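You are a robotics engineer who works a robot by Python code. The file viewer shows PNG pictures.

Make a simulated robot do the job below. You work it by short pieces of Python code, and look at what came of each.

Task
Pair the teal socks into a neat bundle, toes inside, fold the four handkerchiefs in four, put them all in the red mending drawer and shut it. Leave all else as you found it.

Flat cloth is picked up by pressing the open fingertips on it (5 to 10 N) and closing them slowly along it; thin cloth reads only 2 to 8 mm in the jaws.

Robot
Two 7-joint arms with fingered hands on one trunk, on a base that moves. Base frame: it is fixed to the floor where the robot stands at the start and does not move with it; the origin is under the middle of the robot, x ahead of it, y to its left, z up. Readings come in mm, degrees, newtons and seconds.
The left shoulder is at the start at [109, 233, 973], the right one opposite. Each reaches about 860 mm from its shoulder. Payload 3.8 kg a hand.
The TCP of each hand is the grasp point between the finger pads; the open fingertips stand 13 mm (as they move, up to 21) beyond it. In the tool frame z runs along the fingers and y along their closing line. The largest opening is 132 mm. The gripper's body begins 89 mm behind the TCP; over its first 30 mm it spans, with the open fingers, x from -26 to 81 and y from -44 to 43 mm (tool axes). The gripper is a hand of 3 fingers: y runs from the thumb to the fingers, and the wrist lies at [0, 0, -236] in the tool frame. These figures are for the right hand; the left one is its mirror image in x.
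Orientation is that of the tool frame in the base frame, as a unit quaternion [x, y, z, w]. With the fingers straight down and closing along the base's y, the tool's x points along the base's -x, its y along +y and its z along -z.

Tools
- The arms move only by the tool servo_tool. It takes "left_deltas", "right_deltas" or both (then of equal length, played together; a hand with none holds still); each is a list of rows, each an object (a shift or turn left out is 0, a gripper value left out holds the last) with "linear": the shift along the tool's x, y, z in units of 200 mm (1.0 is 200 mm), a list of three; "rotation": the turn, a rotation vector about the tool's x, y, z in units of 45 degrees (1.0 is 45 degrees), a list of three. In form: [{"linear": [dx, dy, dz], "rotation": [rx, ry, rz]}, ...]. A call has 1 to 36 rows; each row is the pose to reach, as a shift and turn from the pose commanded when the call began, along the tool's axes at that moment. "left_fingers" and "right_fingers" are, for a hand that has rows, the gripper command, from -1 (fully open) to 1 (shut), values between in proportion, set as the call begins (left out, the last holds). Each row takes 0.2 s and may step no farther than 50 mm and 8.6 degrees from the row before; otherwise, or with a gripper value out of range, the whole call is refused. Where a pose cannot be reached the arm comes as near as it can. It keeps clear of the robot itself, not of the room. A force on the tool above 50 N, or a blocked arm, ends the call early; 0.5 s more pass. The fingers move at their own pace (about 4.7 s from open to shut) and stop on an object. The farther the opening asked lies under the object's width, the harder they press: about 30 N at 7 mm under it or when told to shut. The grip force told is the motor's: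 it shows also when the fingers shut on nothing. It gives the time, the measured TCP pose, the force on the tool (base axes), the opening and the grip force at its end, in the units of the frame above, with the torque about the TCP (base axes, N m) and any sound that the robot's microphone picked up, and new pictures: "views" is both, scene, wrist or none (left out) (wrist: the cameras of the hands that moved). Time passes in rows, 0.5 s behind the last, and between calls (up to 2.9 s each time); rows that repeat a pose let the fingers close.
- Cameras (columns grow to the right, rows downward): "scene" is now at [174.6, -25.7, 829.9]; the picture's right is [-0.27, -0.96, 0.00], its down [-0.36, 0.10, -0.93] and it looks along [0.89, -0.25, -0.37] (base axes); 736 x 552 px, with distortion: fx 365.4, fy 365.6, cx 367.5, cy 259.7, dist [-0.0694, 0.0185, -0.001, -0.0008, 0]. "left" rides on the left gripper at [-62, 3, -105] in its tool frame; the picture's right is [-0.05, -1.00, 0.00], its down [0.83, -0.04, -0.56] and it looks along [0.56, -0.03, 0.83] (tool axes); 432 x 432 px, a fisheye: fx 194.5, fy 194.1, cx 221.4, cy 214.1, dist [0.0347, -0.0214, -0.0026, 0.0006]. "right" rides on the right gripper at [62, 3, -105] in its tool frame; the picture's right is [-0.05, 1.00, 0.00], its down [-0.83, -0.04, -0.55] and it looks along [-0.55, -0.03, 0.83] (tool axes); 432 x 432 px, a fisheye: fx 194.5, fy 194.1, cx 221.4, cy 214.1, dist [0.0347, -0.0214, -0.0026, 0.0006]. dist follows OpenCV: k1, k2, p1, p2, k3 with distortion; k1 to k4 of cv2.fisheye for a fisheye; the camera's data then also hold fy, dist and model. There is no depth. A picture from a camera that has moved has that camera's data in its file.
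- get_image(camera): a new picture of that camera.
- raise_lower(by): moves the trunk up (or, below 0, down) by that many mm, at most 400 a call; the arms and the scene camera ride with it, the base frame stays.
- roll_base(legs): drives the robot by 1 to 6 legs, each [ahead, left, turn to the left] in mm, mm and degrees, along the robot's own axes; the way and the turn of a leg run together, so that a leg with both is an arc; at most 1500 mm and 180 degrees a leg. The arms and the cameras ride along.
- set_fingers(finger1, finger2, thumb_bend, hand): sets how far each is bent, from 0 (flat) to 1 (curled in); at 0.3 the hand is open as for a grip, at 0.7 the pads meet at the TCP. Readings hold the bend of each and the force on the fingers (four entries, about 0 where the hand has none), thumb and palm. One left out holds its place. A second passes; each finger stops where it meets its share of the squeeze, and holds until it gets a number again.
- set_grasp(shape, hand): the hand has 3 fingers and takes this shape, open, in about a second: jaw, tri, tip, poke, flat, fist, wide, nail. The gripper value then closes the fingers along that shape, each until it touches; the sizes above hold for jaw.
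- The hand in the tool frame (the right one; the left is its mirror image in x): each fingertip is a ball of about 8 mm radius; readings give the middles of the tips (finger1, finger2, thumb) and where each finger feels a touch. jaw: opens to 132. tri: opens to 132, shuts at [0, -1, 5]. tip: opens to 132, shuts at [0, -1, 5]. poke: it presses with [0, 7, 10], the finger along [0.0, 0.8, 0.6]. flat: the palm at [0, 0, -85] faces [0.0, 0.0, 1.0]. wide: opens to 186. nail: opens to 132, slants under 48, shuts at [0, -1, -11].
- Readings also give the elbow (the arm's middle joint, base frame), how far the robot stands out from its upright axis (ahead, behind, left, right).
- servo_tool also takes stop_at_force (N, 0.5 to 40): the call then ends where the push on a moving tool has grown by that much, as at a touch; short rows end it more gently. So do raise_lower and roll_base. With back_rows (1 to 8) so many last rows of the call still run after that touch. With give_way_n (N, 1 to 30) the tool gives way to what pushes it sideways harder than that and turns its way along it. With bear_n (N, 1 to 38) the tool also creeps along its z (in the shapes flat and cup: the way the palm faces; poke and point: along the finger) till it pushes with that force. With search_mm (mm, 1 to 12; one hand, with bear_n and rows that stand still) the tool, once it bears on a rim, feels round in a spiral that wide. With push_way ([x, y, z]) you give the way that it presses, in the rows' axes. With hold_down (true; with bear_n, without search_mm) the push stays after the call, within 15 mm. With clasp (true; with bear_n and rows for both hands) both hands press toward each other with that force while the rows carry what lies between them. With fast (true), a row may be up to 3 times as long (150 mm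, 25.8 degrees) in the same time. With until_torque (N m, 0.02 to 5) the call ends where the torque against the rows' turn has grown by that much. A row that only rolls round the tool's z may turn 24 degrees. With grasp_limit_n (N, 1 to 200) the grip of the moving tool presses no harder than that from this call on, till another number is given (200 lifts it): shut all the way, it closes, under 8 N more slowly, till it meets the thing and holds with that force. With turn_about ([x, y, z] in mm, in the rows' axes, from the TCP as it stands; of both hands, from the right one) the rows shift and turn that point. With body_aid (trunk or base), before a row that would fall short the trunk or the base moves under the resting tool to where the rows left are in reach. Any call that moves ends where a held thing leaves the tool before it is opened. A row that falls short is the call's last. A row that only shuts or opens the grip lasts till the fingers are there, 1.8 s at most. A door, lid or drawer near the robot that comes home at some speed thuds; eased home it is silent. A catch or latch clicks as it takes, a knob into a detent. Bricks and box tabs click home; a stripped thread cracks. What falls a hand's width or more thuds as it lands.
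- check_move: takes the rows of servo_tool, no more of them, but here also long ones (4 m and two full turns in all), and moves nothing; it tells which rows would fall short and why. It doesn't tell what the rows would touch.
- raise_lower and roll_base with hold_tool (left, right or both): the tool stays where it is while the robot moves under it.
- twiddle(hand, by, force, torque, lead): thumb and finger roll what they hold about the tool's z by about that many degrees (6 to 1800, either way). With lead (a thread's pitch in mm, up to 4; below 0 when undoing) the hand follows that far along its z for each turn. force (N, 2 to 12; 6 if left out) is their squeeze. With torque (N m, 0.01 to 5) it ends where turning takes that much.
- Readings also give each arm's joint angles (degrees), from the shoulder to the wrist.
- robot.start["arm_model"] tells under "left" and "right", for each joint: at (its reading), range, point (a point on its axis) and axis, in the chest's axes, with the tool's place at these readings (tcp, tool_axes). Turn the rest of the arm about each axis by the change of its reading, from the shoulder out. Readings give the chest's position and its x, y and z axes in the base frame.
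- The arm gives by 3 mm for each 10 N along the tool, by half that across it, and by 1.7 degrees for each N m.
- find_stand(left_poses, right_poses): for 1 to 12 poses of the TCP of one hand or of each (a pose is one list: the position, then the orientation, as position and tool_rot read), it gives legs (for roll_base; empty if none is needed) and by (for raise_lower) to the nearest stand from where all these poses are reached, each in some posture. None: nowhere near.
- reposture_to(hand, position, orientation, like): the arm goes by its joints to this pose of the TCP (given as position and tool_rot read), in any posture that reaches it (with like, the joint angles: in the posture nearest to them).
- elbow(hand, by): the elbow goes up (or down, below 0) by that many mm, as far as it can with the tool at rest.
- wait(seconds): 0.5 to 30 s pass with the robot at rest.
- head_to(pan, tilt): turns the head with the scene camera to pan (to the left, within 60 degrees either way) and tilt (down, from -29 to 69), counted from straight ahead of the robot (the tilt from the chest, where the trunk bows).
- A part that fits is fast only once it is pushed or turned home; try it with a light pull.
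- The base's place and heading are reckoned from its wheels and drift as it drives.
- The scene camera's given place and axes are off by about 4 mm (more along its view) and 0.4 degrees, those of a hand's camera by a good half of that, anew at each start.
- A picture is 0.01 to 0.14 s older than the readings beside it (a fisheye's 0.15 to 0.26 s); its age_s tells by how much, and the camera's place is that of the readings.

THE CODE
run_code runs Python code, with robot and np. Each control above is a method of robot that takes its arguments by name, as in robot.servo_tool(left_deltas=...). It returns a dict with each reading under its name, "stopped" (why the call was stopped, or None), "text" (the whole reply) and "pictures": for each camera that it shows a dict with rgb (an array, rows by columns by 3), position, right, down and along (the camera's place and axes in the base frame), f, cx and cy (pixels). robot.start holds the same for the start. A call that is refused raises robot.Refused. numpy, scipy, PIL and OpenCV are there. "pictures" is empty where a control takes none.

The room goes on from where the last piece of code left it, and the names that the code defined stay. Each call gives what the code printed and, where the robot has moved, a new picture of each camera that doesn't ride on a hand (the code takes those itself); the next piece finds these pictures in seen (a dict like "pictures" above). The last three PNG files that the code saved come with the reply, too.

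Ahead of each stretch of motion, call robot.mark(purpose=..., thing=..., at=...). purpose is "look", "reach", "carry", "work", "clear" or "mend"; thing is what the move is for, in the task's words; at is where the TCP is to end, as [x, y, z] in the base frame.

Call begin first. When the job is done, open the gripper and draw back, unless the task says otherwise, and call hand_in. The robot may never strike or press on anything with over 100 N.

Request:
begin()

```text
The code runs in /workdir/runs/start0.
clock: 0.0
left_position: [441.2, 30.2, 825.2]
left_tool_rot: [-0.005, 1.0, 0.001, 0.0]
left_force: [0.0, 0.0, 0.0]
left_torque: [0.0, 0.0, 0.0]
left_opening: 131.9
left_finger_force: 0.2
left_shape: jaw
left_bend: [0.3, 0.3, 0.3]
left_finger forces: [0.0, 0.1, 0.1, 0.0, 0.0, 0.1]
left_fingertips: [[-11.2, 74.0, 5.2], [11.9, 73.8, 4.4], [-0.5, -75.0, 3.4]]
left_joint angles: [125.5, 49.6, -67.4, 111.1, -79.3, 97.2, 1.3]
left_elbow: [415.9, 325.0, 1019.1]
right_position: [482.9, -331.4, 838.4]
right_tool_rot: [0.003, 1.0, -0.001, -0.002]
right_force: [0.0, 0.0, 0.0]
right_torque: [0.0, 0.0, 0.0]
right_opening: 131.9
right_finger_force: 0.0
right_shape: jaw
right_bend: [0.3, 0.3, 0.3]
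right_finger forces: [0.1, 0.1, 0.0, 0.1, 0.0, 0.0]
right_fingertips: [[11.7, 74.0, 4.5], [-11.7, 73.7, 5.1], [-0.1, -74.1, 4.2]]
right_joint angles: [107.6, 94.4, -57.2, 110.4, -76.4, 97.9, 134.9]
right_elbow: [255.0, -516.9, 1028.0]
trunk travel left (down, up): [-264.0, 217.0]
robot x, y, heading: [0.2, -3.6, 0.2]
stands out: [540.0, 300.0, 380.0, 590.0]
chest position: [61.0, 0.0, 968.8]
chest axes: [[0.8237, 0.0, -0.567], [0.0, 1.0, 0.0], [0.567, 0.0, 0.8237]]
head pan, tilt: [-15.8, 21.7]
at 0 s; pictures: scene
```

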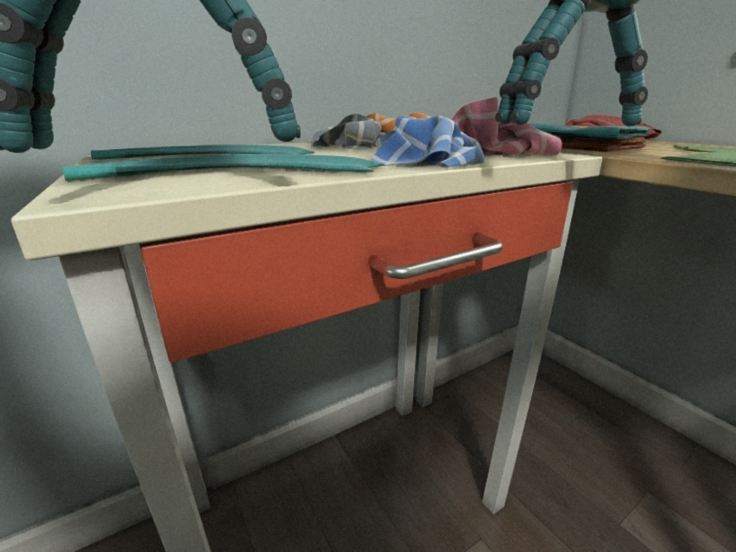

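```python
from PIL import Image
import json
print({k:v for k,v in robot.start.items() if k not in ('pictures','text')})
for c in ['scene','left','right']:
    r=robot.get_image(camera=c)
    p=r['pictures'][c]
    print(c,{k:v for k,v in p.items() if k!='rgb'})
    im=Image.fromarray(p['rgb']); 
    im.resize((im.width*2,im.height*2),Image.LANCZOS).save(f'{c}0.png')
```

```text
{'stopped': None, 'clock': 0.0, 'left_position': [441.2, 30.2, 825.2], 'left_tool_rot': [-0.005, 1.0, 0.001, 0.0], 'left_force': [0.0, 0.0, 0.0], 'left_torque': [0.0, 0.0, 0.0], 'left_opening': 131.9, 'left_finger_force': 0.2, 'left_shape': 'jaw', 'left_bend': [0.3, 0.3, 0.3], 'left_finger forces': [0.0, 0.1, 0.1, 0.0, 0.0, 0.1], 'left_fingertips': [[-11.2, 74.0, 5.2], [11.9, 73.8, 4.4], [-0.5, -75.0, 3.4]], 'left_joint angles': [125.5, 49.6, -67.4, 111.1, -79.3, 97.2, 1.3], 'left_elbow': [415.9, 325.0, 1019.1], 'right_position': [482.9, -331.4, 838.4], 'right_tool_rot': [0.003, 1.0, -0.001, -0.002], 'right_force': [0.0, 0.0, 0.0], 'right_torque': [0.0, 0.0, 0.0], 'right_opening': 131.9, 'right_finger_force': 0.0, 'right_shape': 'jaw', 'right_bend': [0.3, 0.3, 0.3], 'right_finger forces': [0.1, 0.1, 0.0, 0.1, 0.0, 0.0], 'right_fingertips': [[11.7, 74.0, 4.5], [-11.7, 73.7, 5.1], [-0.1, -74.1, 4.2]], 'right_joint angles': [107.6, 94.4, -57.2, 110.4, -76.4, 97.9, 134.9], 'right_elbow': [255.0, -516.9, 1028.0], 'trunk travel left (down, up)': [-264.0, 217.0], 'robot x, y, heading': [0.2, -3.6, 0.2], 'stands out': [540.0, 300.0, 380.0, 590.0], 'chest position': [61.0, 0.0, 968.8], 'chest axes': [[0.8237, 0.0, -0.567], [0.0, 1.0, 0.0], [0.567, 0.0, 0.8237]], 'head pan, tilt': [-15.8, 21.7], 'arm_model': {'left': {'at': [125.49, 49.63, -67.4, 111.12, -79.33, 97.19, 1.28], 'range': [[-66.0, 170.0], [-23.0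, 147.0], [-147.0, 147.0], [2.0, 144.0], [-164.0, 164.0], [-115.0, 115.0], [-172.0, 172.0]], 'point': [[20.0, 173.9, 0.0], [36.6, 233.4, 30.8], [103.1, 268.9, 91.4], [263.5, 324.7, 243.0], [276.8, 230.5, 272.9], [260.7, 29.7, 292.1], [291.9, 29.8, 246.7]], 'axis': [[0.0, -0.9553, -0.2955], [-0.5805, -0.2406, 0.7779], [-0.6872, -0.3677, -0.6265], [0.7038, -0.1231, -0.6997], [0.0795, 0.9923, -0.0946], [0.8241, -0.012, 0.5663], [-0.5664, -0.0021, 0.8241]], 'slides': [False, False, False, False, False, False, False], 'tcp': [394.6, 30.2, 97.3], 'tool_axes': [[-0.8241, -0.0103, -0.5664], [-0.0097, 1.0, -0.0041], [0.5664, 0.0021, -0.8241]]}, 'right': {'at': [107.59, 94.4, -57.18, 110.44, -76.4, 97.92, 134.95], 'range': [[-66.0, 170.0], [-23.0, 147.0], [-147.0, 147.0], [2.0, 144.0], [-164.0, 164.0], [-115.0, 115.0], [-172.0, 172.0]], 'point': [[20.0, -173.9, 0.0], [39.4, -235.1, 25.4], [59.9, -323.3, 59.4], [125.7, -517.1, 158.9], [186.1, -471.9, 224.1], [288.2, -330.9, 327.3], [319.2, -331.0, 281.8]], 'axis': [[0.0, -0.9553, 0.2955], [0.3022, -0.2817, -0.9107], [0.211, -0.9119, 0.3521], [-0.7577, 0.075, 0.6482], [0.5049, 0.6966, 0.5097], [-0.5799, 0.7112, -0.3974], [0.5637, -0.002, -0.826]], 'slides': [False, False, False, False, False, False, False], 'tcp': [421.5, -331.4, 132.1], 'tool_axes': [[-0.826, 0.0048, -0.5637], [0.0051, 1.0, 0.0011], [0.5637, -0.002, -0.826]]}}}
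scene {'position': array([174.6, -25.7, 829.9]), 'right': array([-0.2731, -0.962 ,  0.    ]), 'down': array([-0.3563,  0.1012, -0.9289]), 'along': array([ 0.8936, -0.2537, -0.3704]), 'f': 365.4, 'cx': 367.5, 'cy': 259.7, 'fy': 365.6, 'dist': array([-0.0694,  0.0185, -0.001 , -0.0008,  0.    ]), 'model': 'radial', 'age_s': 0.136}
left {'position': array([503.7,  34.1, 930.4]), 'right': array([ 0.0631, -0.998 , -0.0015]), 'down': array([-0.8304, -0.0533,  0.5547]), 'along': array([-0.5536, -0.0338, -0.8321]), 'f': 194.5, 'cx': 221.4, 'cy': 214.1, 'fy': 194.1, 'dist': array([ 0.0347, -0.0214, -0.0026,  0.0006]), 'model': 'fisheye', 'age_s': 0.245}
right {'position': array([ 422. , -326.9,  943.9]), 'right': array([ 0.0558,  0.9985, -0.0028]), 'down': array([ 0.832 , -0.0449,  0.5529]), 'along': array([ 0.5519, -0.0333, -0.8332]), 'f': 194.5, 'cx': 221.4, 'cy': 214.1, 'fy': 194.1, 'dist': array([ 0.0347, -0.0214, -0.0026,  0.0006]), 'model': 'fisheye', 'age_s': 0.163}
at 0 s; pictures: scene0.png, left0.png, right0.png
```

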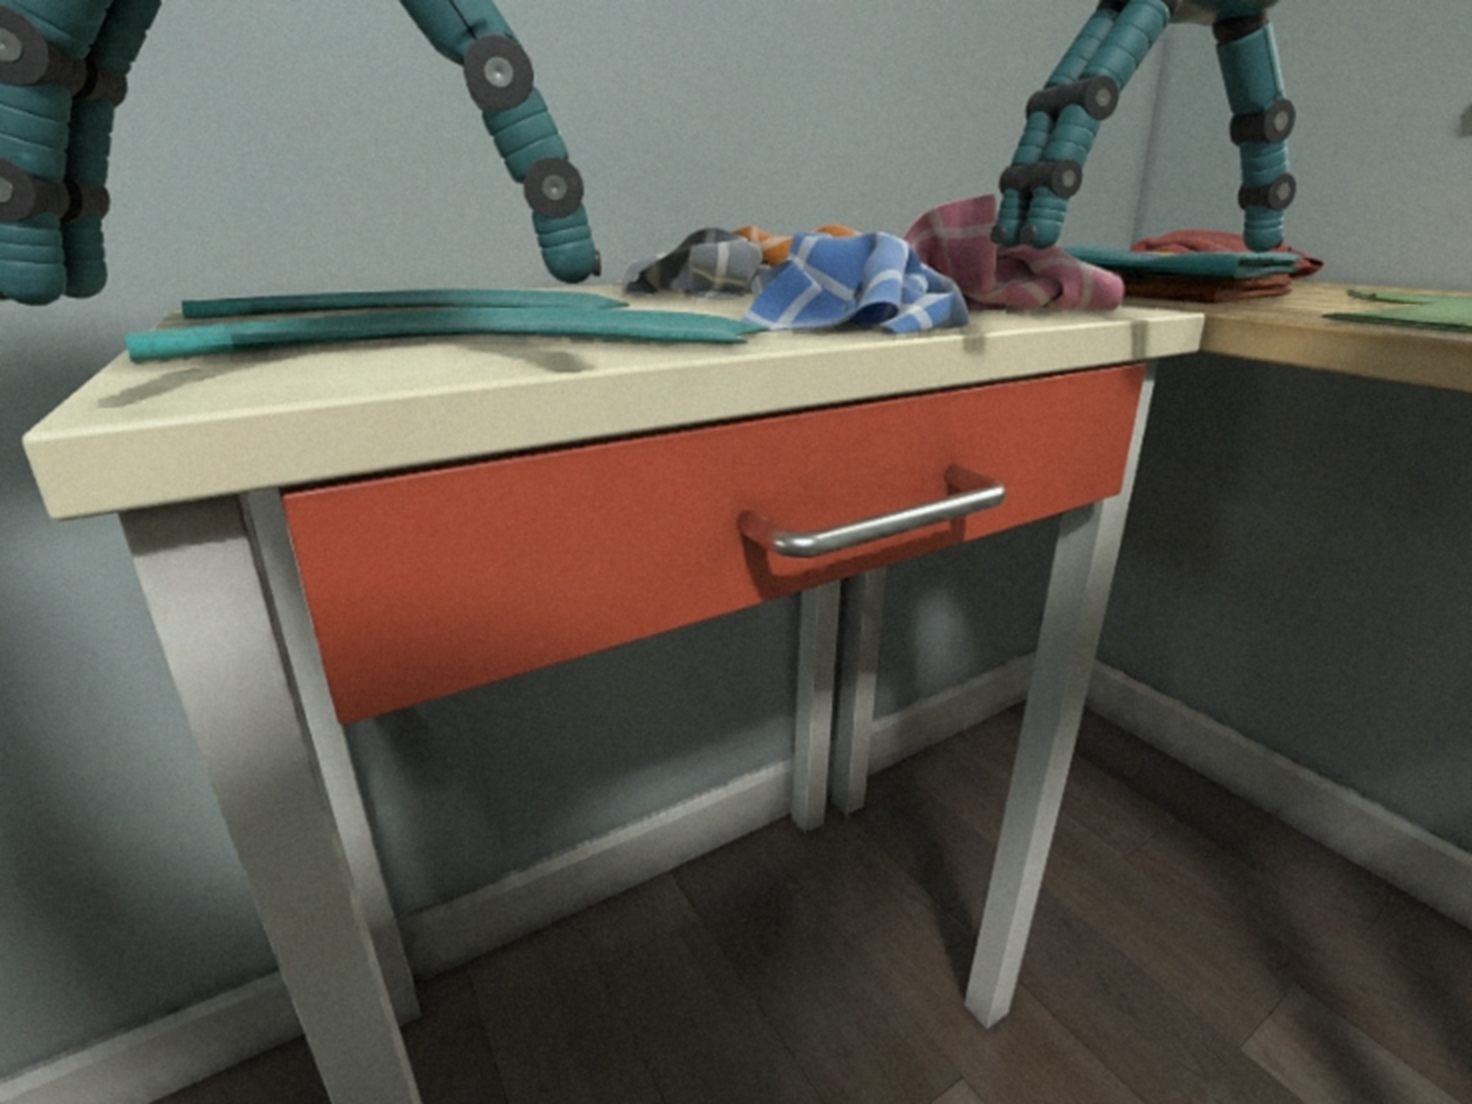

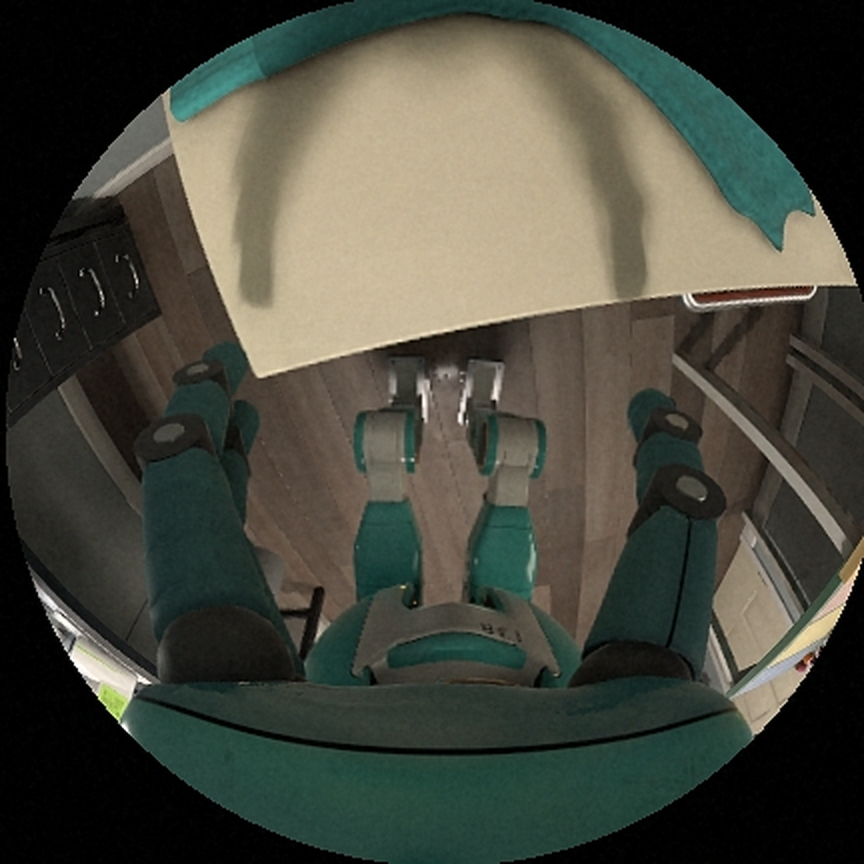

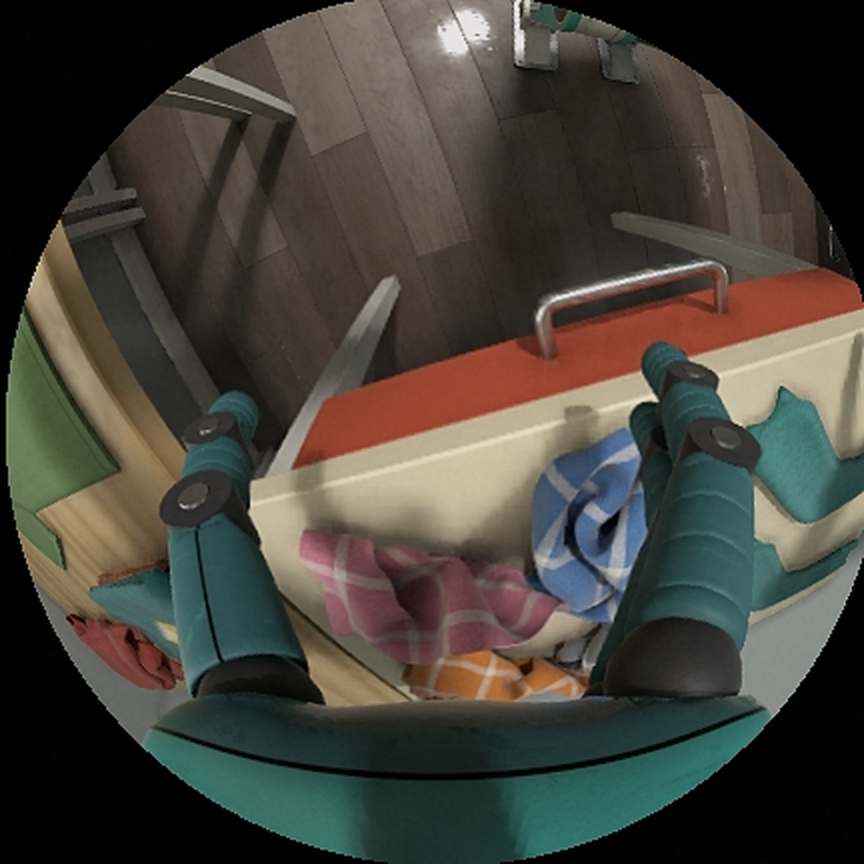

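```python
import cv2, numpy as np
from scipy.spatial.transform import Rotation as Rot
np.set_printoptions(precision=1, suppress=True, linewidth=160)
def Kof(p): return np.array([[p['f'],0,p['cx']],[0,p.get('fy',p['f']),p['cy']],[0,0,1.]])
def Rof(p): return np.stack([p['right'],p['down'],p['along']],1)
def rays(p,uv):
    uv=np.array(uv,float).reshape(-1,1,2)
    if p['model']=='fisheye':
        K=Kof(p); xy=(uv.reshape(-1,2)-K[:2,2])/np.diag(K)[:2]
        td=np.linalg.norm(xy,axis=1); th=td.copy(); k=p['dist']
        for _ in range(20):
            f=th*(1+k[0]*th**2+k[1]*th**4+k[2]*th**6+k[3]*th**8)-td
            df=1+3*k[0]*th**2+5*k[1]*th**4+7*k[2]*th**6+9*k[3]*th**8
            th-=f/df
        d=np.c_[xy/np.maximum(td,1e-9)[:,None]*np.sin(th)[:,None],np.cos(th)]
    else:
        n=cv2.undistortPoints(uv,Kof(p),np.array(p['dist'],float)).reshape(-1,2)
        d=np.c_[n,np.ones(len(n))]; d/=np.linalg.norm(d,axis=1)[:,None]
    return d@Rof(p).T
def onz(p,uv,z):
    d=rays(p,uv); o=np.array(p['position'],float)
    return o+d*((z-o[2])/d[:,2])[:,None]
def proj(p,P):
    P=np.array(P,float).reshape(-1,3); c=(P-np.array(p['position']))@Rof(p)
    K=Kof(p)
    if p['model']=='fisheye':
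        r=np.linalg.norm(c[:,:2],axis=1); th=np.arctan2(r,c[:,2]); k=p['dist']
        td=th*(1+k[0]*th**2+k[1]*th**4+k[2]*th**6+k[3]*th**8)
        xy=c[:,:2]/np.maximum(r,1e-9)[:,None]*td[:,None]
        xy[th>1.5]=1e3
    else:
        x=c[:,0]/c[:,2]; y=c[:,1]/c[:,2]; k1,k2,p1,p2,k3=p['dist']; r2=x*x+y*y
        s=1+k1*r2+k2*r2**2+k3*r2**3
        xy=np.c_[x*s+2*p1*x*y+p2*(r2+2*x*x), y*s+p1*(r2+2*y*y)+2*p2*x*y]
        xy[(c[:,2]<=0)|(r2>3)]=1e3
    return xy*np.diag(K)[:2]+K[:2,2]
def tri(*obs):
    A=np.zeros((3,3)); b=np.zeros(3); L=[]
    for p,uv in obs:
        d=rays(p,uv)[0]; M=np.eye(3)-np.outer(d,d); A+=M; b+=M@np.array(p['position']); L.append((M,np.array(p['position'])))
    X=np.linalg.solve(A,b)
    return X,[round(float(np.linalg.norm(M@(X-o))),1) for M,o in L]
def pic(c): return robot.get_image(camera=c)['pictures'][c]
S0,L0,R0=pic('scene'),pic('left'),pic('right')
print('FL top',tri((S0,(12,217)),(L0,(128,188))))
print('FR top',tri((S0,(601,157)),(R0,(126,245))))
print('handle L',tri((S0,(392,272)),(R0,(360,133))))
print('handle R',tri((S0,(498,246)),(R0,(272,151))))
print('leg',onz(S0,(494,513),0), onz(S0,(404,415),0))
print('sock cuff', tri((S0,(64,173)),(L0,(88,59))))
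print('sock toe', tri((S0,(372,171)),(L0,(390,125)),(R0,(390,193))))
```

```text
FL top (array([423.7, 119.6, 776.2]), [2.1, 2.1])
FR top (array([ 563.4, -455.4,  782.8]), [5.1, 5.1])
handle L (array([ 456.4, -129.3,  698. ]), [0.9, 0.9])
handle R (array([ 490.9, -264. ,  697.7]), [1.6, 1.6])
leg [[ 603.4 -446.5    0. ]] [[ 941.6 -357.     0. ]]
sock cuff (array([545.9, 142.3, 786.3]), [1.2, 1.2])
sock toe (array([ 513. , -125.3,  779.8]), [0.9, 2.4, 2.3])
at 0 s; pictures: none, as the robot has not moved
```

```python
robot.mark(purpose="look", thing="socks and handkerchiefs on the table", at=[441,30,1035])
r=robot.raise_lower(by=210)
print(r['text'])
def save(p,name,s=2,box=None):
    im=Image.fromarray(p['rgb'] if isinstance(p,dict) else p)
    if box: im=im.crop(box)
    im.resize((int(im.width*s),int(im.height*s)),Image.LANCZOS).save(name)
S1,L1,R1=pic('scene'),pic('left'),pic('right')
save(S1,'s.png');save(L1,'l.png');save(R1,'r.png')
print({k:v for k,v in S1.items() if k!='rgb'})
```

```text
clock: 3.1
left_position: [442.1, 29.7, 1032.7]
left_tool_rot: [-0.004, 1.0, 0.003, 0.0]
left_force: [0.3, 0.1, 0.5]
left_torque: [-0.01, 0.04, 0.01]
left_opening: 131.9
left_finger_force: 0.0
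left_shape: jaw
left_bend: [0.3, 0.3, 0.3]
left_finger forces: [0.0, 0.0, 0.1, 0.0, 0.0, 0.0]
left_fingertips: [[-11.2, 74.0, 5.2], [11.9, 73.8, 4.4], [-0.5, -75.0, 3.4]]
left_joint angles: [98.8, 39.1, -65.9, 94.6, -83.9, 97.7, -12.4]
left_elbow: [345.9, 309.0, 1228.1]
right_position: [484.6, -331.6, 1046.8]
right_tool_rot: [0.001, 1.0, 0.0, -0.003]
right_force: [-0.1, 0.2, 0.3]
right_torque: [-0.05, -0.02, -0.02]
right_opening: 131.9
right_finger_force: 0.0
right_shape: jaw
right_bend: [0.3, 0.3, 0.3]
right_finger forces: [0.1, 0.1, 0.0, 0.1, 0.0, 0.0]
right_fingertips: [[11.7, 74.0, 4.5], [-11.7, 73.7, 5.1], [-0.1, -74.1, 4.2]]
right_joint angles: [79.6, 73.0, -50.4, 92.4, -86.0, 103.7, 128.1]
right_elbow: [239.1, -485.9, 1212.0]
trunk travel left (down, up): [-474.0, 7.0]
robot x, y, heading: [0.4, -3.6, 0.2]
stands out: [540.0, 280.0, 370.0, 550.0]
chest position: [-9.6, 0.2, 1177.2]
chest axes: [[0.9869, 0.0001, -0.1613], [0.0, 1.0, 0.0001], [0.1613, -0.0001, 0.9869]]
head pan, tilt: [-15.8, 21.7]
{'position': array([ 199.5,  -25.8, 1070.1]), 'right': array([-0.3, -1. ,  0. ]), 'down': array([-0.4,  0.1, -0.9]), 'along': array([ 0.9, -0.3, -0.4]), 'f': 365.4, 'cx': 367.5, 'cy': 259.7, 'fy': 365.6, 'dist': array([-0.1,  0. , -0. , -0. ,  0. ]), 'model': 'radial', 'age_s': 0.129}
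at 3 s; pictures: scene, s.png, l.png, r.png
```

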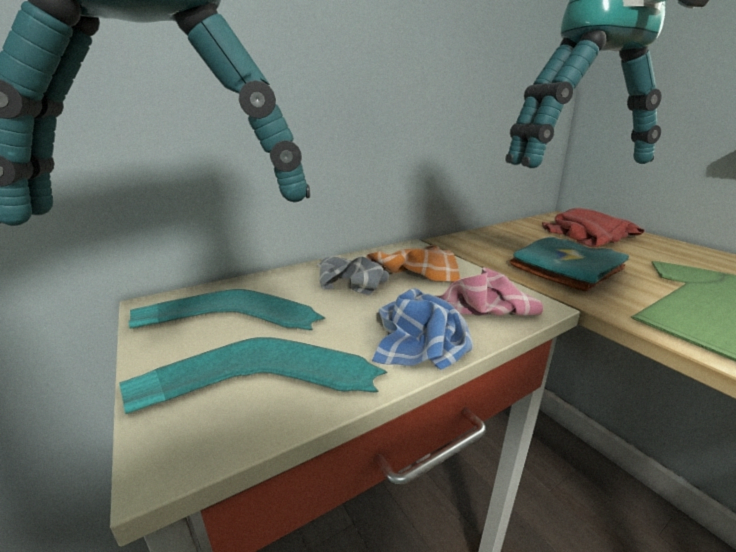

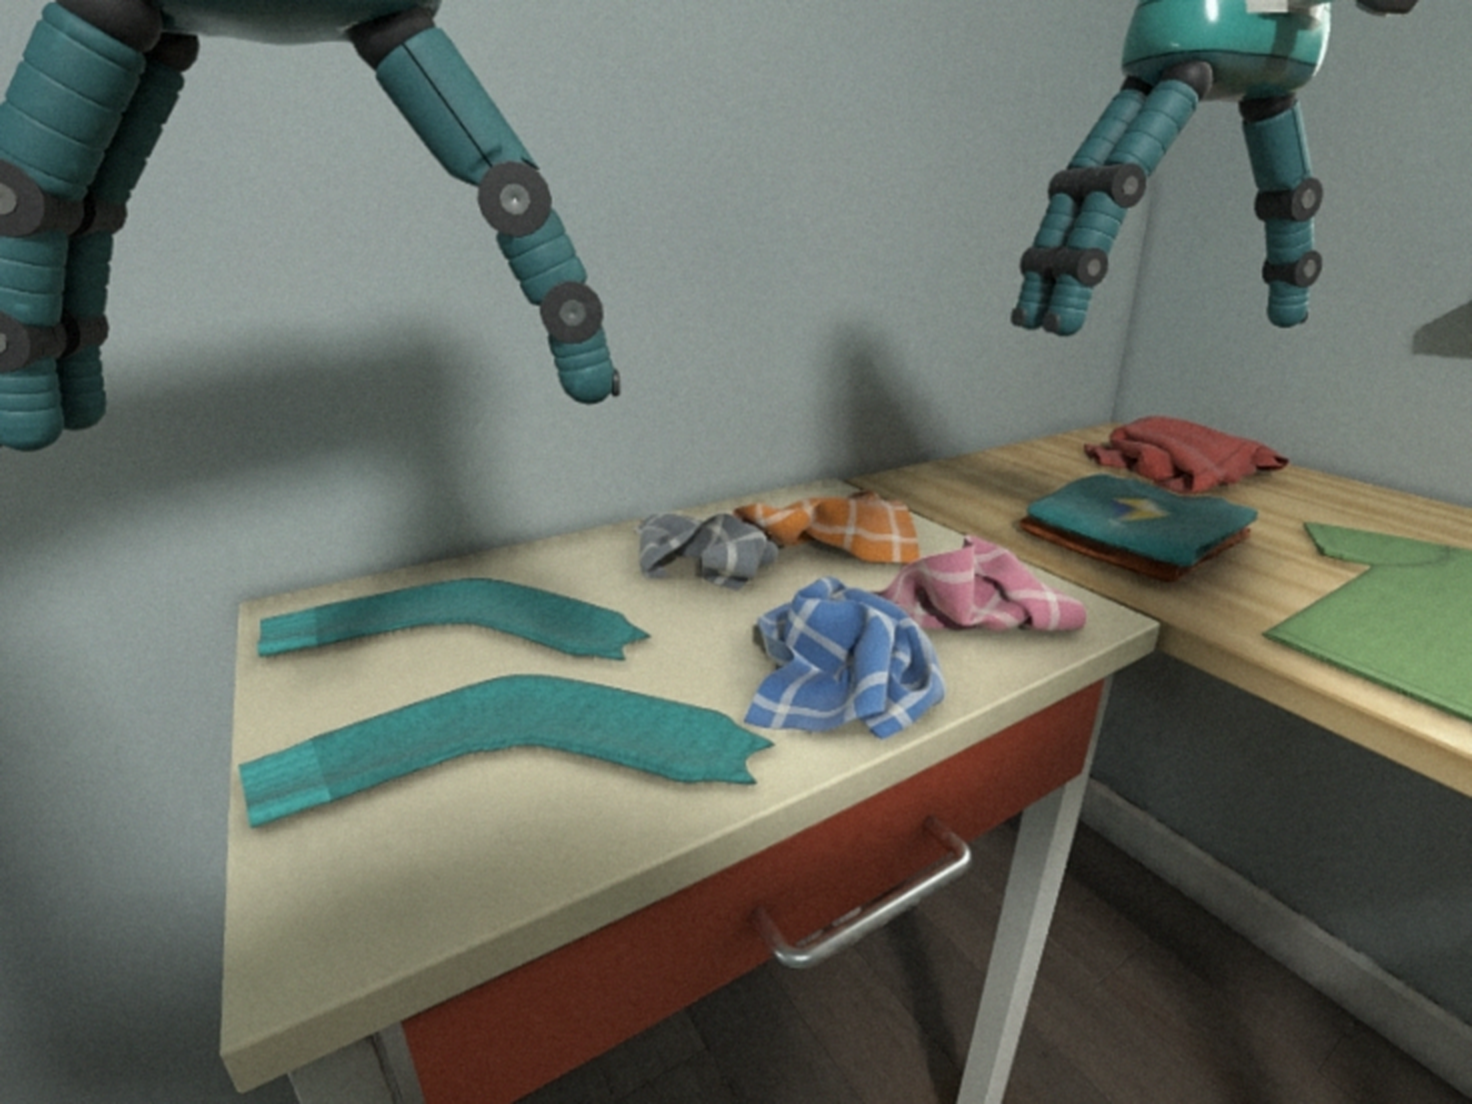

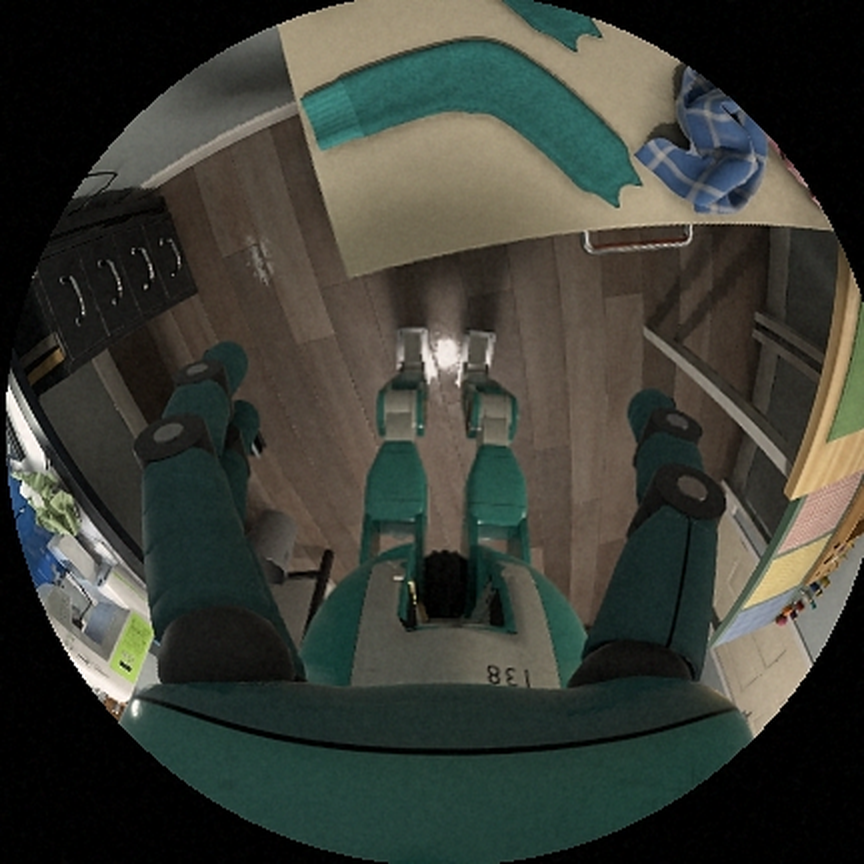

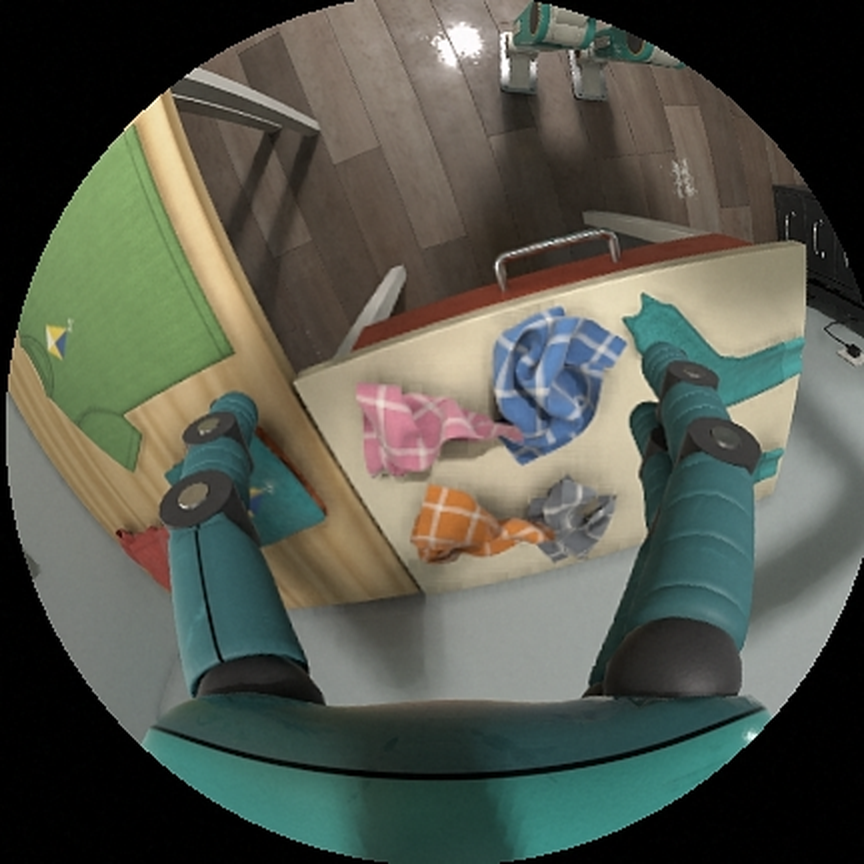

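```python
print('FL top',tri((S0,(12,217)),(L0,(128,188)),(S1,(110,527)),(L1,(176,138))))
print('FR top',tri((S0,(601,157)),(S1,(580,311)),(R1,(147,191))))
print('BL top',tri((S1,(119,301)),(S0,(91,150))))
print('BR top',tri((S1,(421,240)),(R1,(210,296))))
for z in (776,780):
    print(z,onz(S1,[(110,527),(580,311),(119,301),(421,240)],z))
    print(onz(R1,[(147,191),(210,296)],z), onz(L1,[(176,138)],z))
print('handle L',tri((S0,(392,272)),(R0,(360,133)),(S1,(394,479)),(L1,(294,125))))
print('handle R',tri((S0,(498,246)),(R0,(272,151)),(S1,(483,429))))
```

```text
FL top (array([424.6, 119.3, 774.5]), [3.7, 1.1, 3.4, 5.5])
FR top (array([ 600.4, -505.1,  775.1]), [1.9, 2.8, 1.2])
BL top (array([816.1, 225.9, 787. ]), [3.4, 3.4])
BR top (array([1023.4, -402.1,  768.2]), [1.8, 1.8])
776 [[ 420.4  120.3  776. ]
 [ 594.8 -499.1  776. ]
 [ 838.7  238.9  776. ]
 [ 998.7 -392.4  776. ]]
[[ 601.1 -505.6  776. ]
 [1013.5 -399.5  776. ]] [[429.1 115.  776. ]]
780 [[ 417.4  118.3  780. ]
 [ 589.4 -492.7  780. ]
 [ 830.   235.3  780. ]
 [ 987.8 -387.4  780. ]]
[[ 599.2 -503.7  780. ]
 [1007.3 -398.8  780. ]] [[429.9 114.1 780. ]]
handle L (array([ 460.2, -130.7,  696.5]), [0.8, 4.3, 1.7, 5.5])
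handle R (array([ 491.2, -263.8,  697.5]), [1.4, 1.9, 0.6])
at 3 s; pictures: none, as the robot has not moved
```

```python
ZT=775.
TH=np.radians(15.8); O=np.array([423.,120.])
def axes():
    return np.array([np.sin(TH),-np.cos(TH)]), np.array([np.cos(TH),np.sin(TH)])
def T2B(u,v,z=None):
    eu,ev=axes(); xy=O+u*eu+v*ev
    return np.array([xy[0],xy[1],ZT if z is None else z])
def B2T(P):
    eu,ev=axes(); P=np.array(P,float); d=P[...,:2]-O
    return np.stack([d@eu,d@ev]+([P[...,2]] if P.shape[-1]>2 else []),-1)
def top(p,z=None,box=(-40,700,-60,460),s=2,grid=50):
    z=ZT if z is None else z
    u=np.arange(box[0],box[1],1/s); v=np.arange(box[3],box[2],-1/s)
    U,V=np.meshgrid(u,v); eu,ev=axes()
    P=np.stack([O[0]+U*eu[0]+V*ev[0],O[1]+U*eu[1]+V*ev[1],np.full_like(U,z)],-1)
    q=proj(p,P.reshape(-1,3)).reshape(*U.shape,2).astype(np.float32)
    im=cv2.remap(p['rgb'],q[...,0],q[...,1],cv2.INTER_CUBIC)
    if grid:
        ov=im.copy()
        for a in range(int(np.ceil(box[0]/grid))*grid,int(box[1]),grid):
            x=int((a-box[0])*s); cv2.line(ov,(x,0),(x,im.shape[0]),(255,255,0),1)
        for a in range(int(np.ceil(box[2]/grid))*grid,int(box[3]),grid):
            y=int((box[3]-a)*s); cv2.line(ov,(0,y),(im.shape[1],y),(255,255,0),1)
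        im=cv2.addWeighted(ov,0.3,im,0.7,0)
        for a in range(int(np.ceil(box[0]/grid))*grid,int(box[1]),grid):
            x=int((a-box[0])*s); cv2.putText(im,str(a),(x+2,12),0,0.45,(255,255,255),1)
        for a in range(int(np.ceil(box[2]/grid))*grid,int(box[3]),grid):
            y=int((box[3]-a)*s); cv2.putText(im,str(a),(2,y-2),0,0.45,(255,255,255),1)
    return im
def sv(im,n): Image.fromarray(im).save(n)
sv(top(S1),'ts.png'); sv(top(R1),'tr.png'); sv(top(L1),'tl.png')
```

```text
at 3 s; pictures: ts.png, tr.png, tl.png
```

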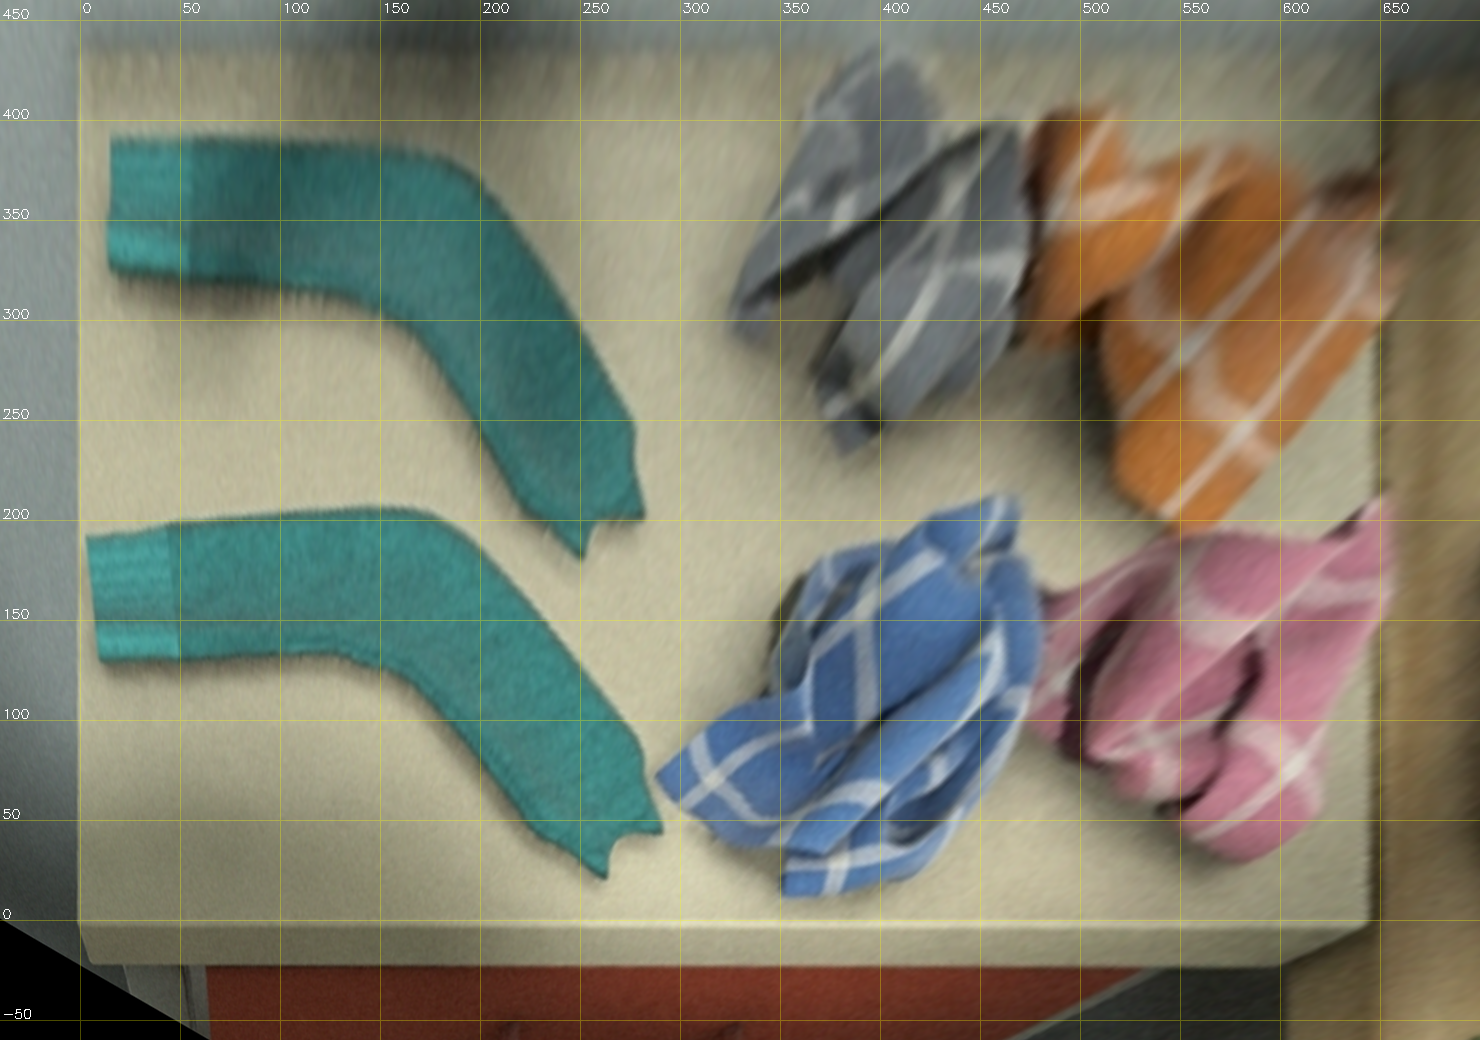

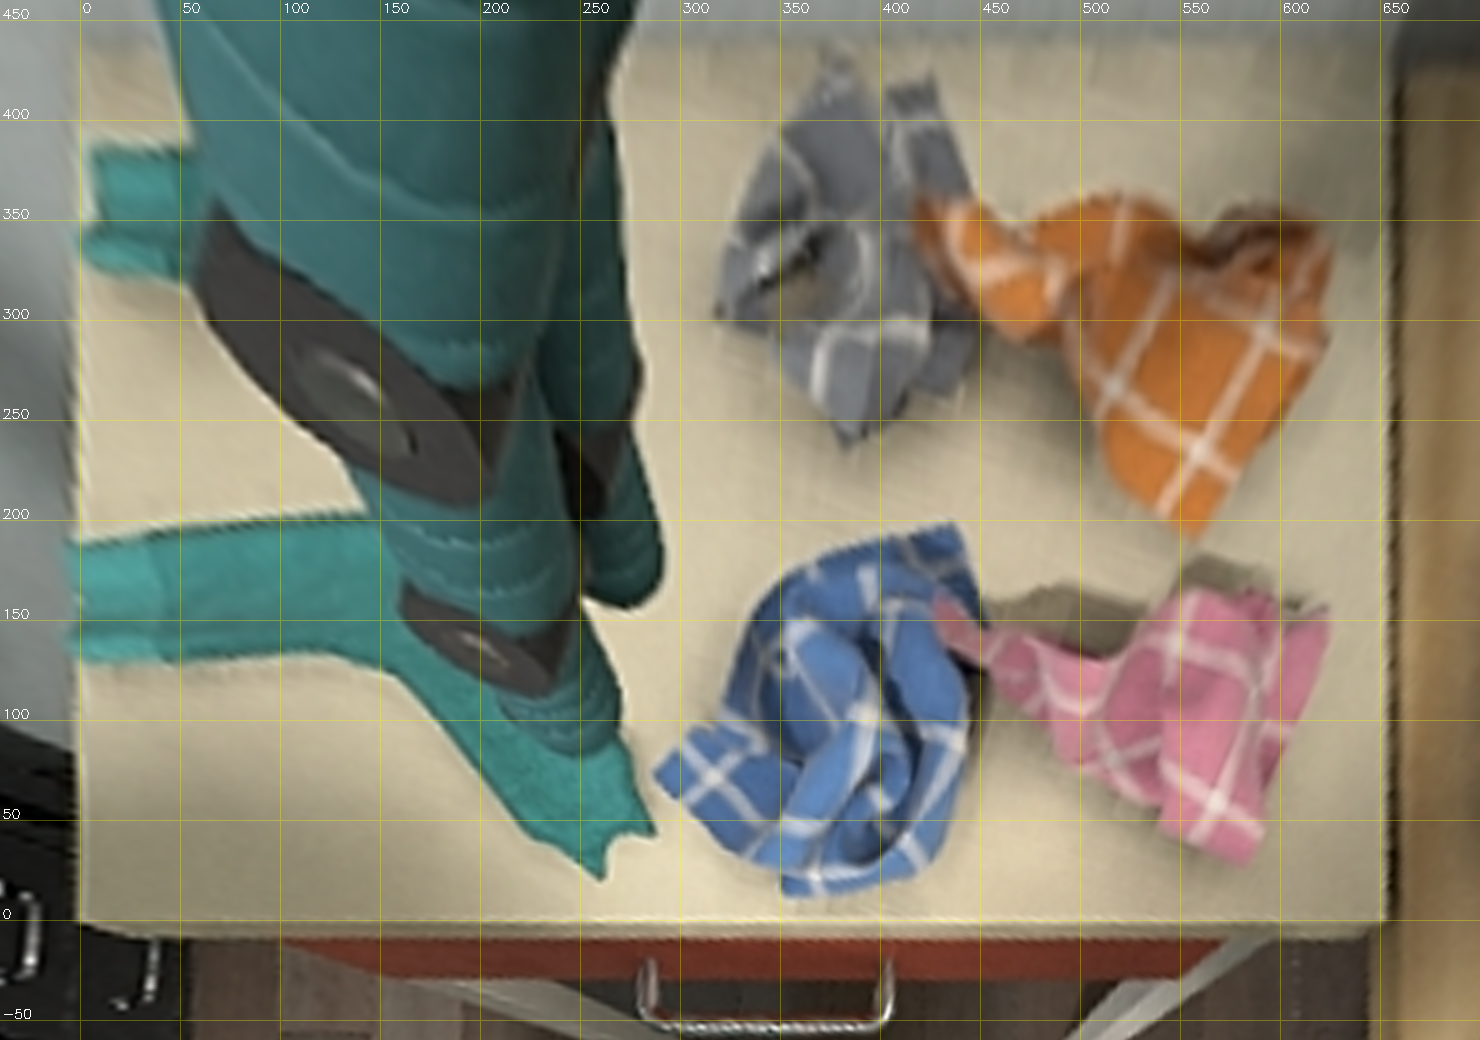

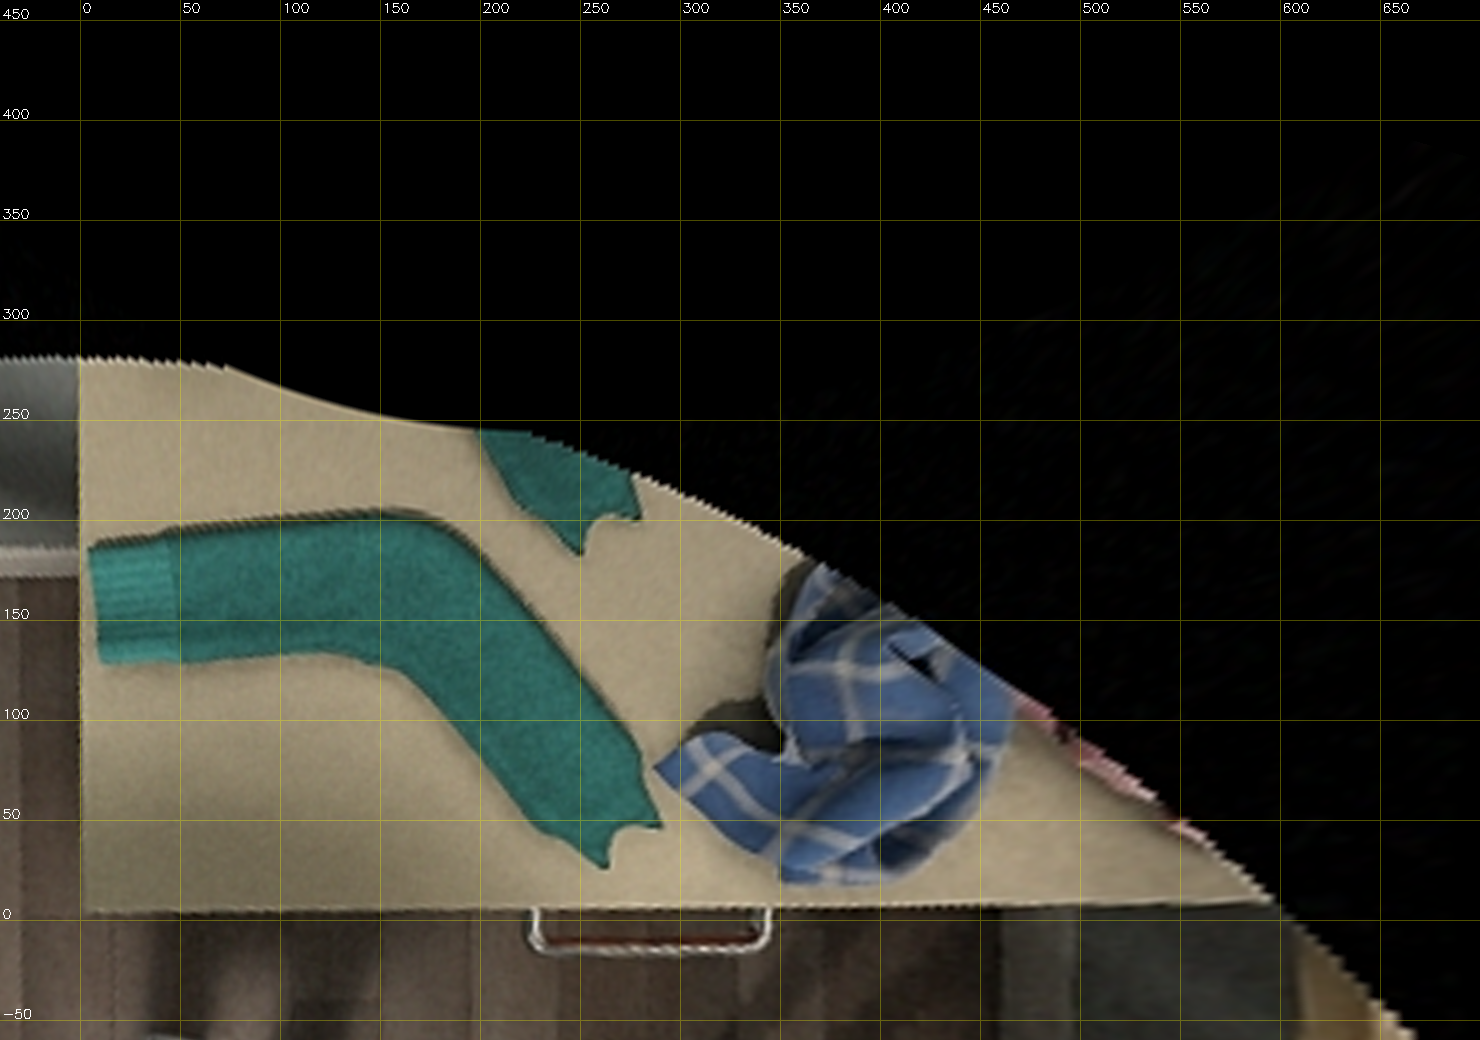

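```python
save(L1,'a.png',4,(130,140,330,360)); save(R1,'b.png',5,(220,0,380,80)); save(S1,'c.png',5,(300,230,560,380))
```

```text
at 3 s; pictures: a.png, b.png, c.png
```

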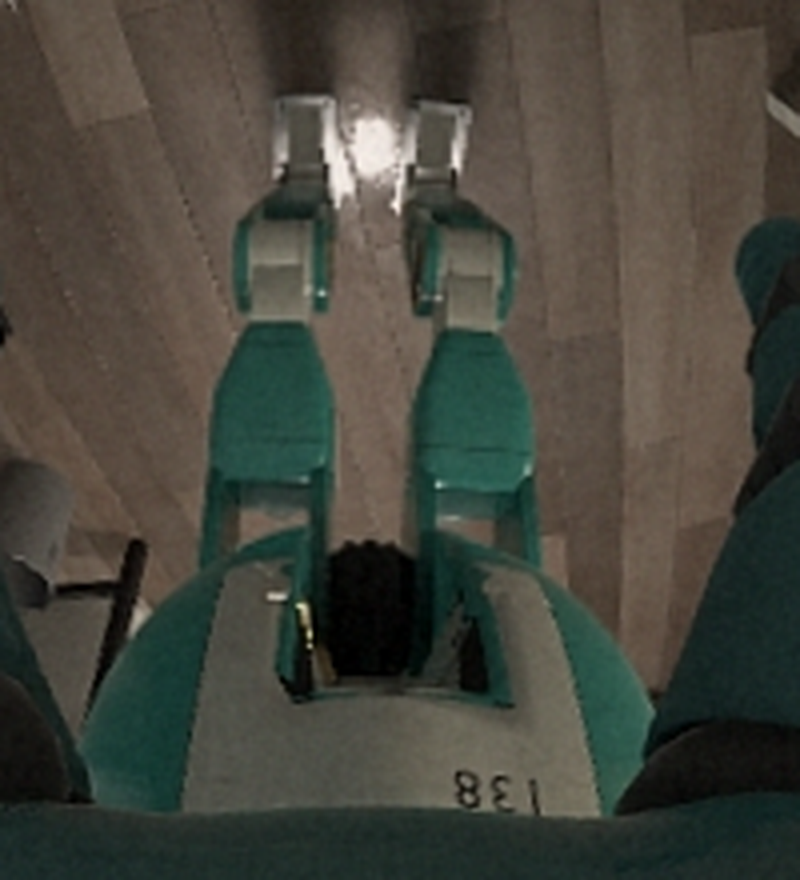

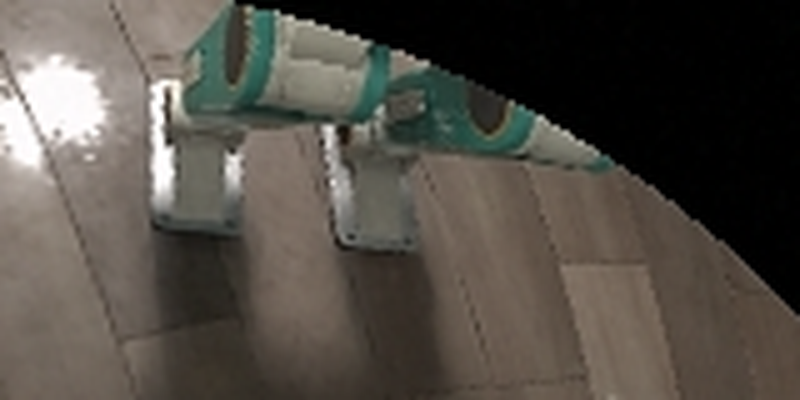

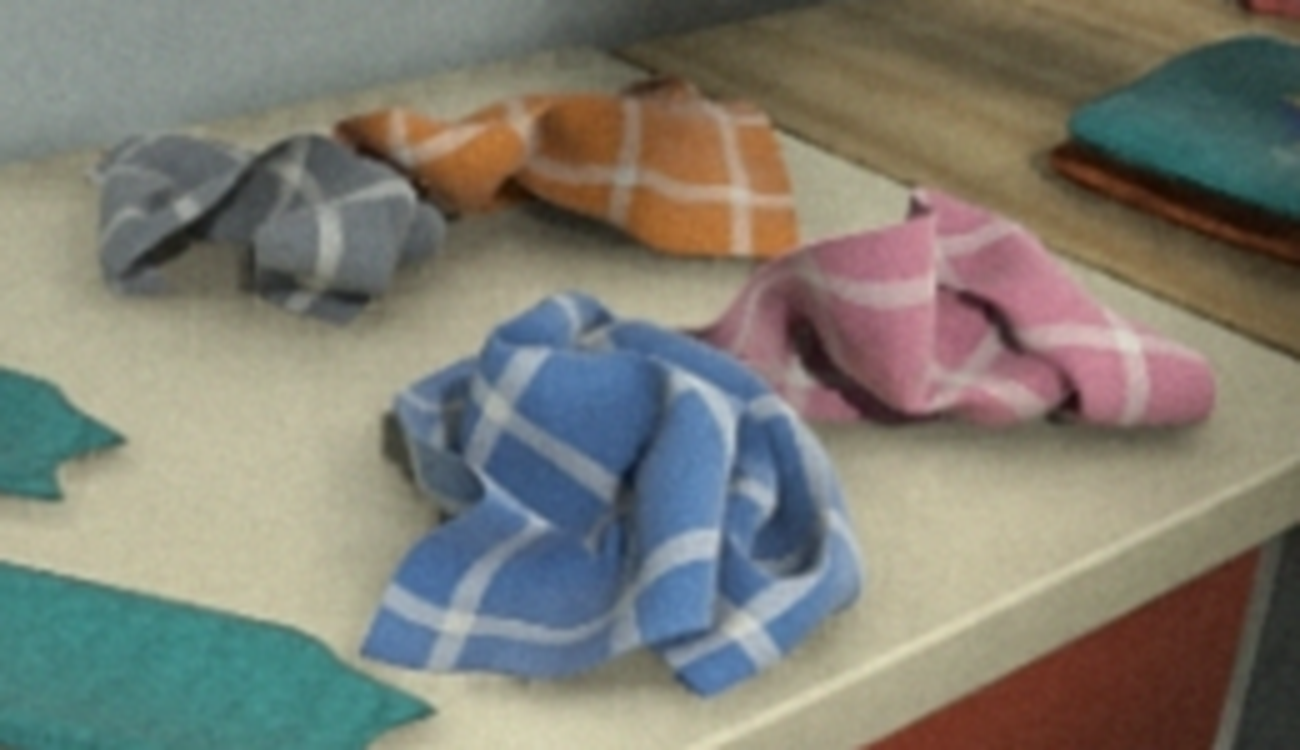

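```python
print('knee',tri((L1,(247,208)),(R1,(284,13))))
print('toe',tri((L1,(240,166)),(R1,(259,46))))
for px in [(247,208),(249,225),(249,260),(222,276),(200,282),(222,313),(222,340)]:
    d=rays(L1,px)[0]; o=L1['position']
    print(px,[ (o+d*(x-o[0])/d[0]).round() for x in (200,100,0)])
print([m for m in dir(robot) if not m.startswith('_')])
```

```text
knee (array([ 79.7, -97.4, 447.6]), [2.8, 2.8])
toe (array([  97.7, -103.9,  -31.2]), [1.6, 1.6])
(247, 208) [array([200., -62., 639.]), array([100., -93., 476.]), array([   0., -124.,  312.])]
(249, 225) [array([200., -58., 726.]), array([100., -88., 590.]), array([   0., -118.,  455.])]
(249, 260) [array([200., -44., 853.]), array([100., -69., 759.]), array([  0., -95., 665.])]
(222, 276) [array([200.,  14., 899.]), array([100.,   8., 820.]), array([  0.,   1., 742.])]
(200, 282) [array([200.,  56., 916.]), array([100.,  63., 843.]), array([  0.,  70., 770.])]
(222, 313) [array([200.,  14., 980.]), array([100.,   7., 928.]), array([  0.,   1., 877.])]
(222, 340) [array([ 200.,   14., 1030.]), array([100.,   7., 994.]), array([  0.,   1., 959.])]
['Refused', 'start']
at 3 s; pictures: none, as the robot has not moved
```

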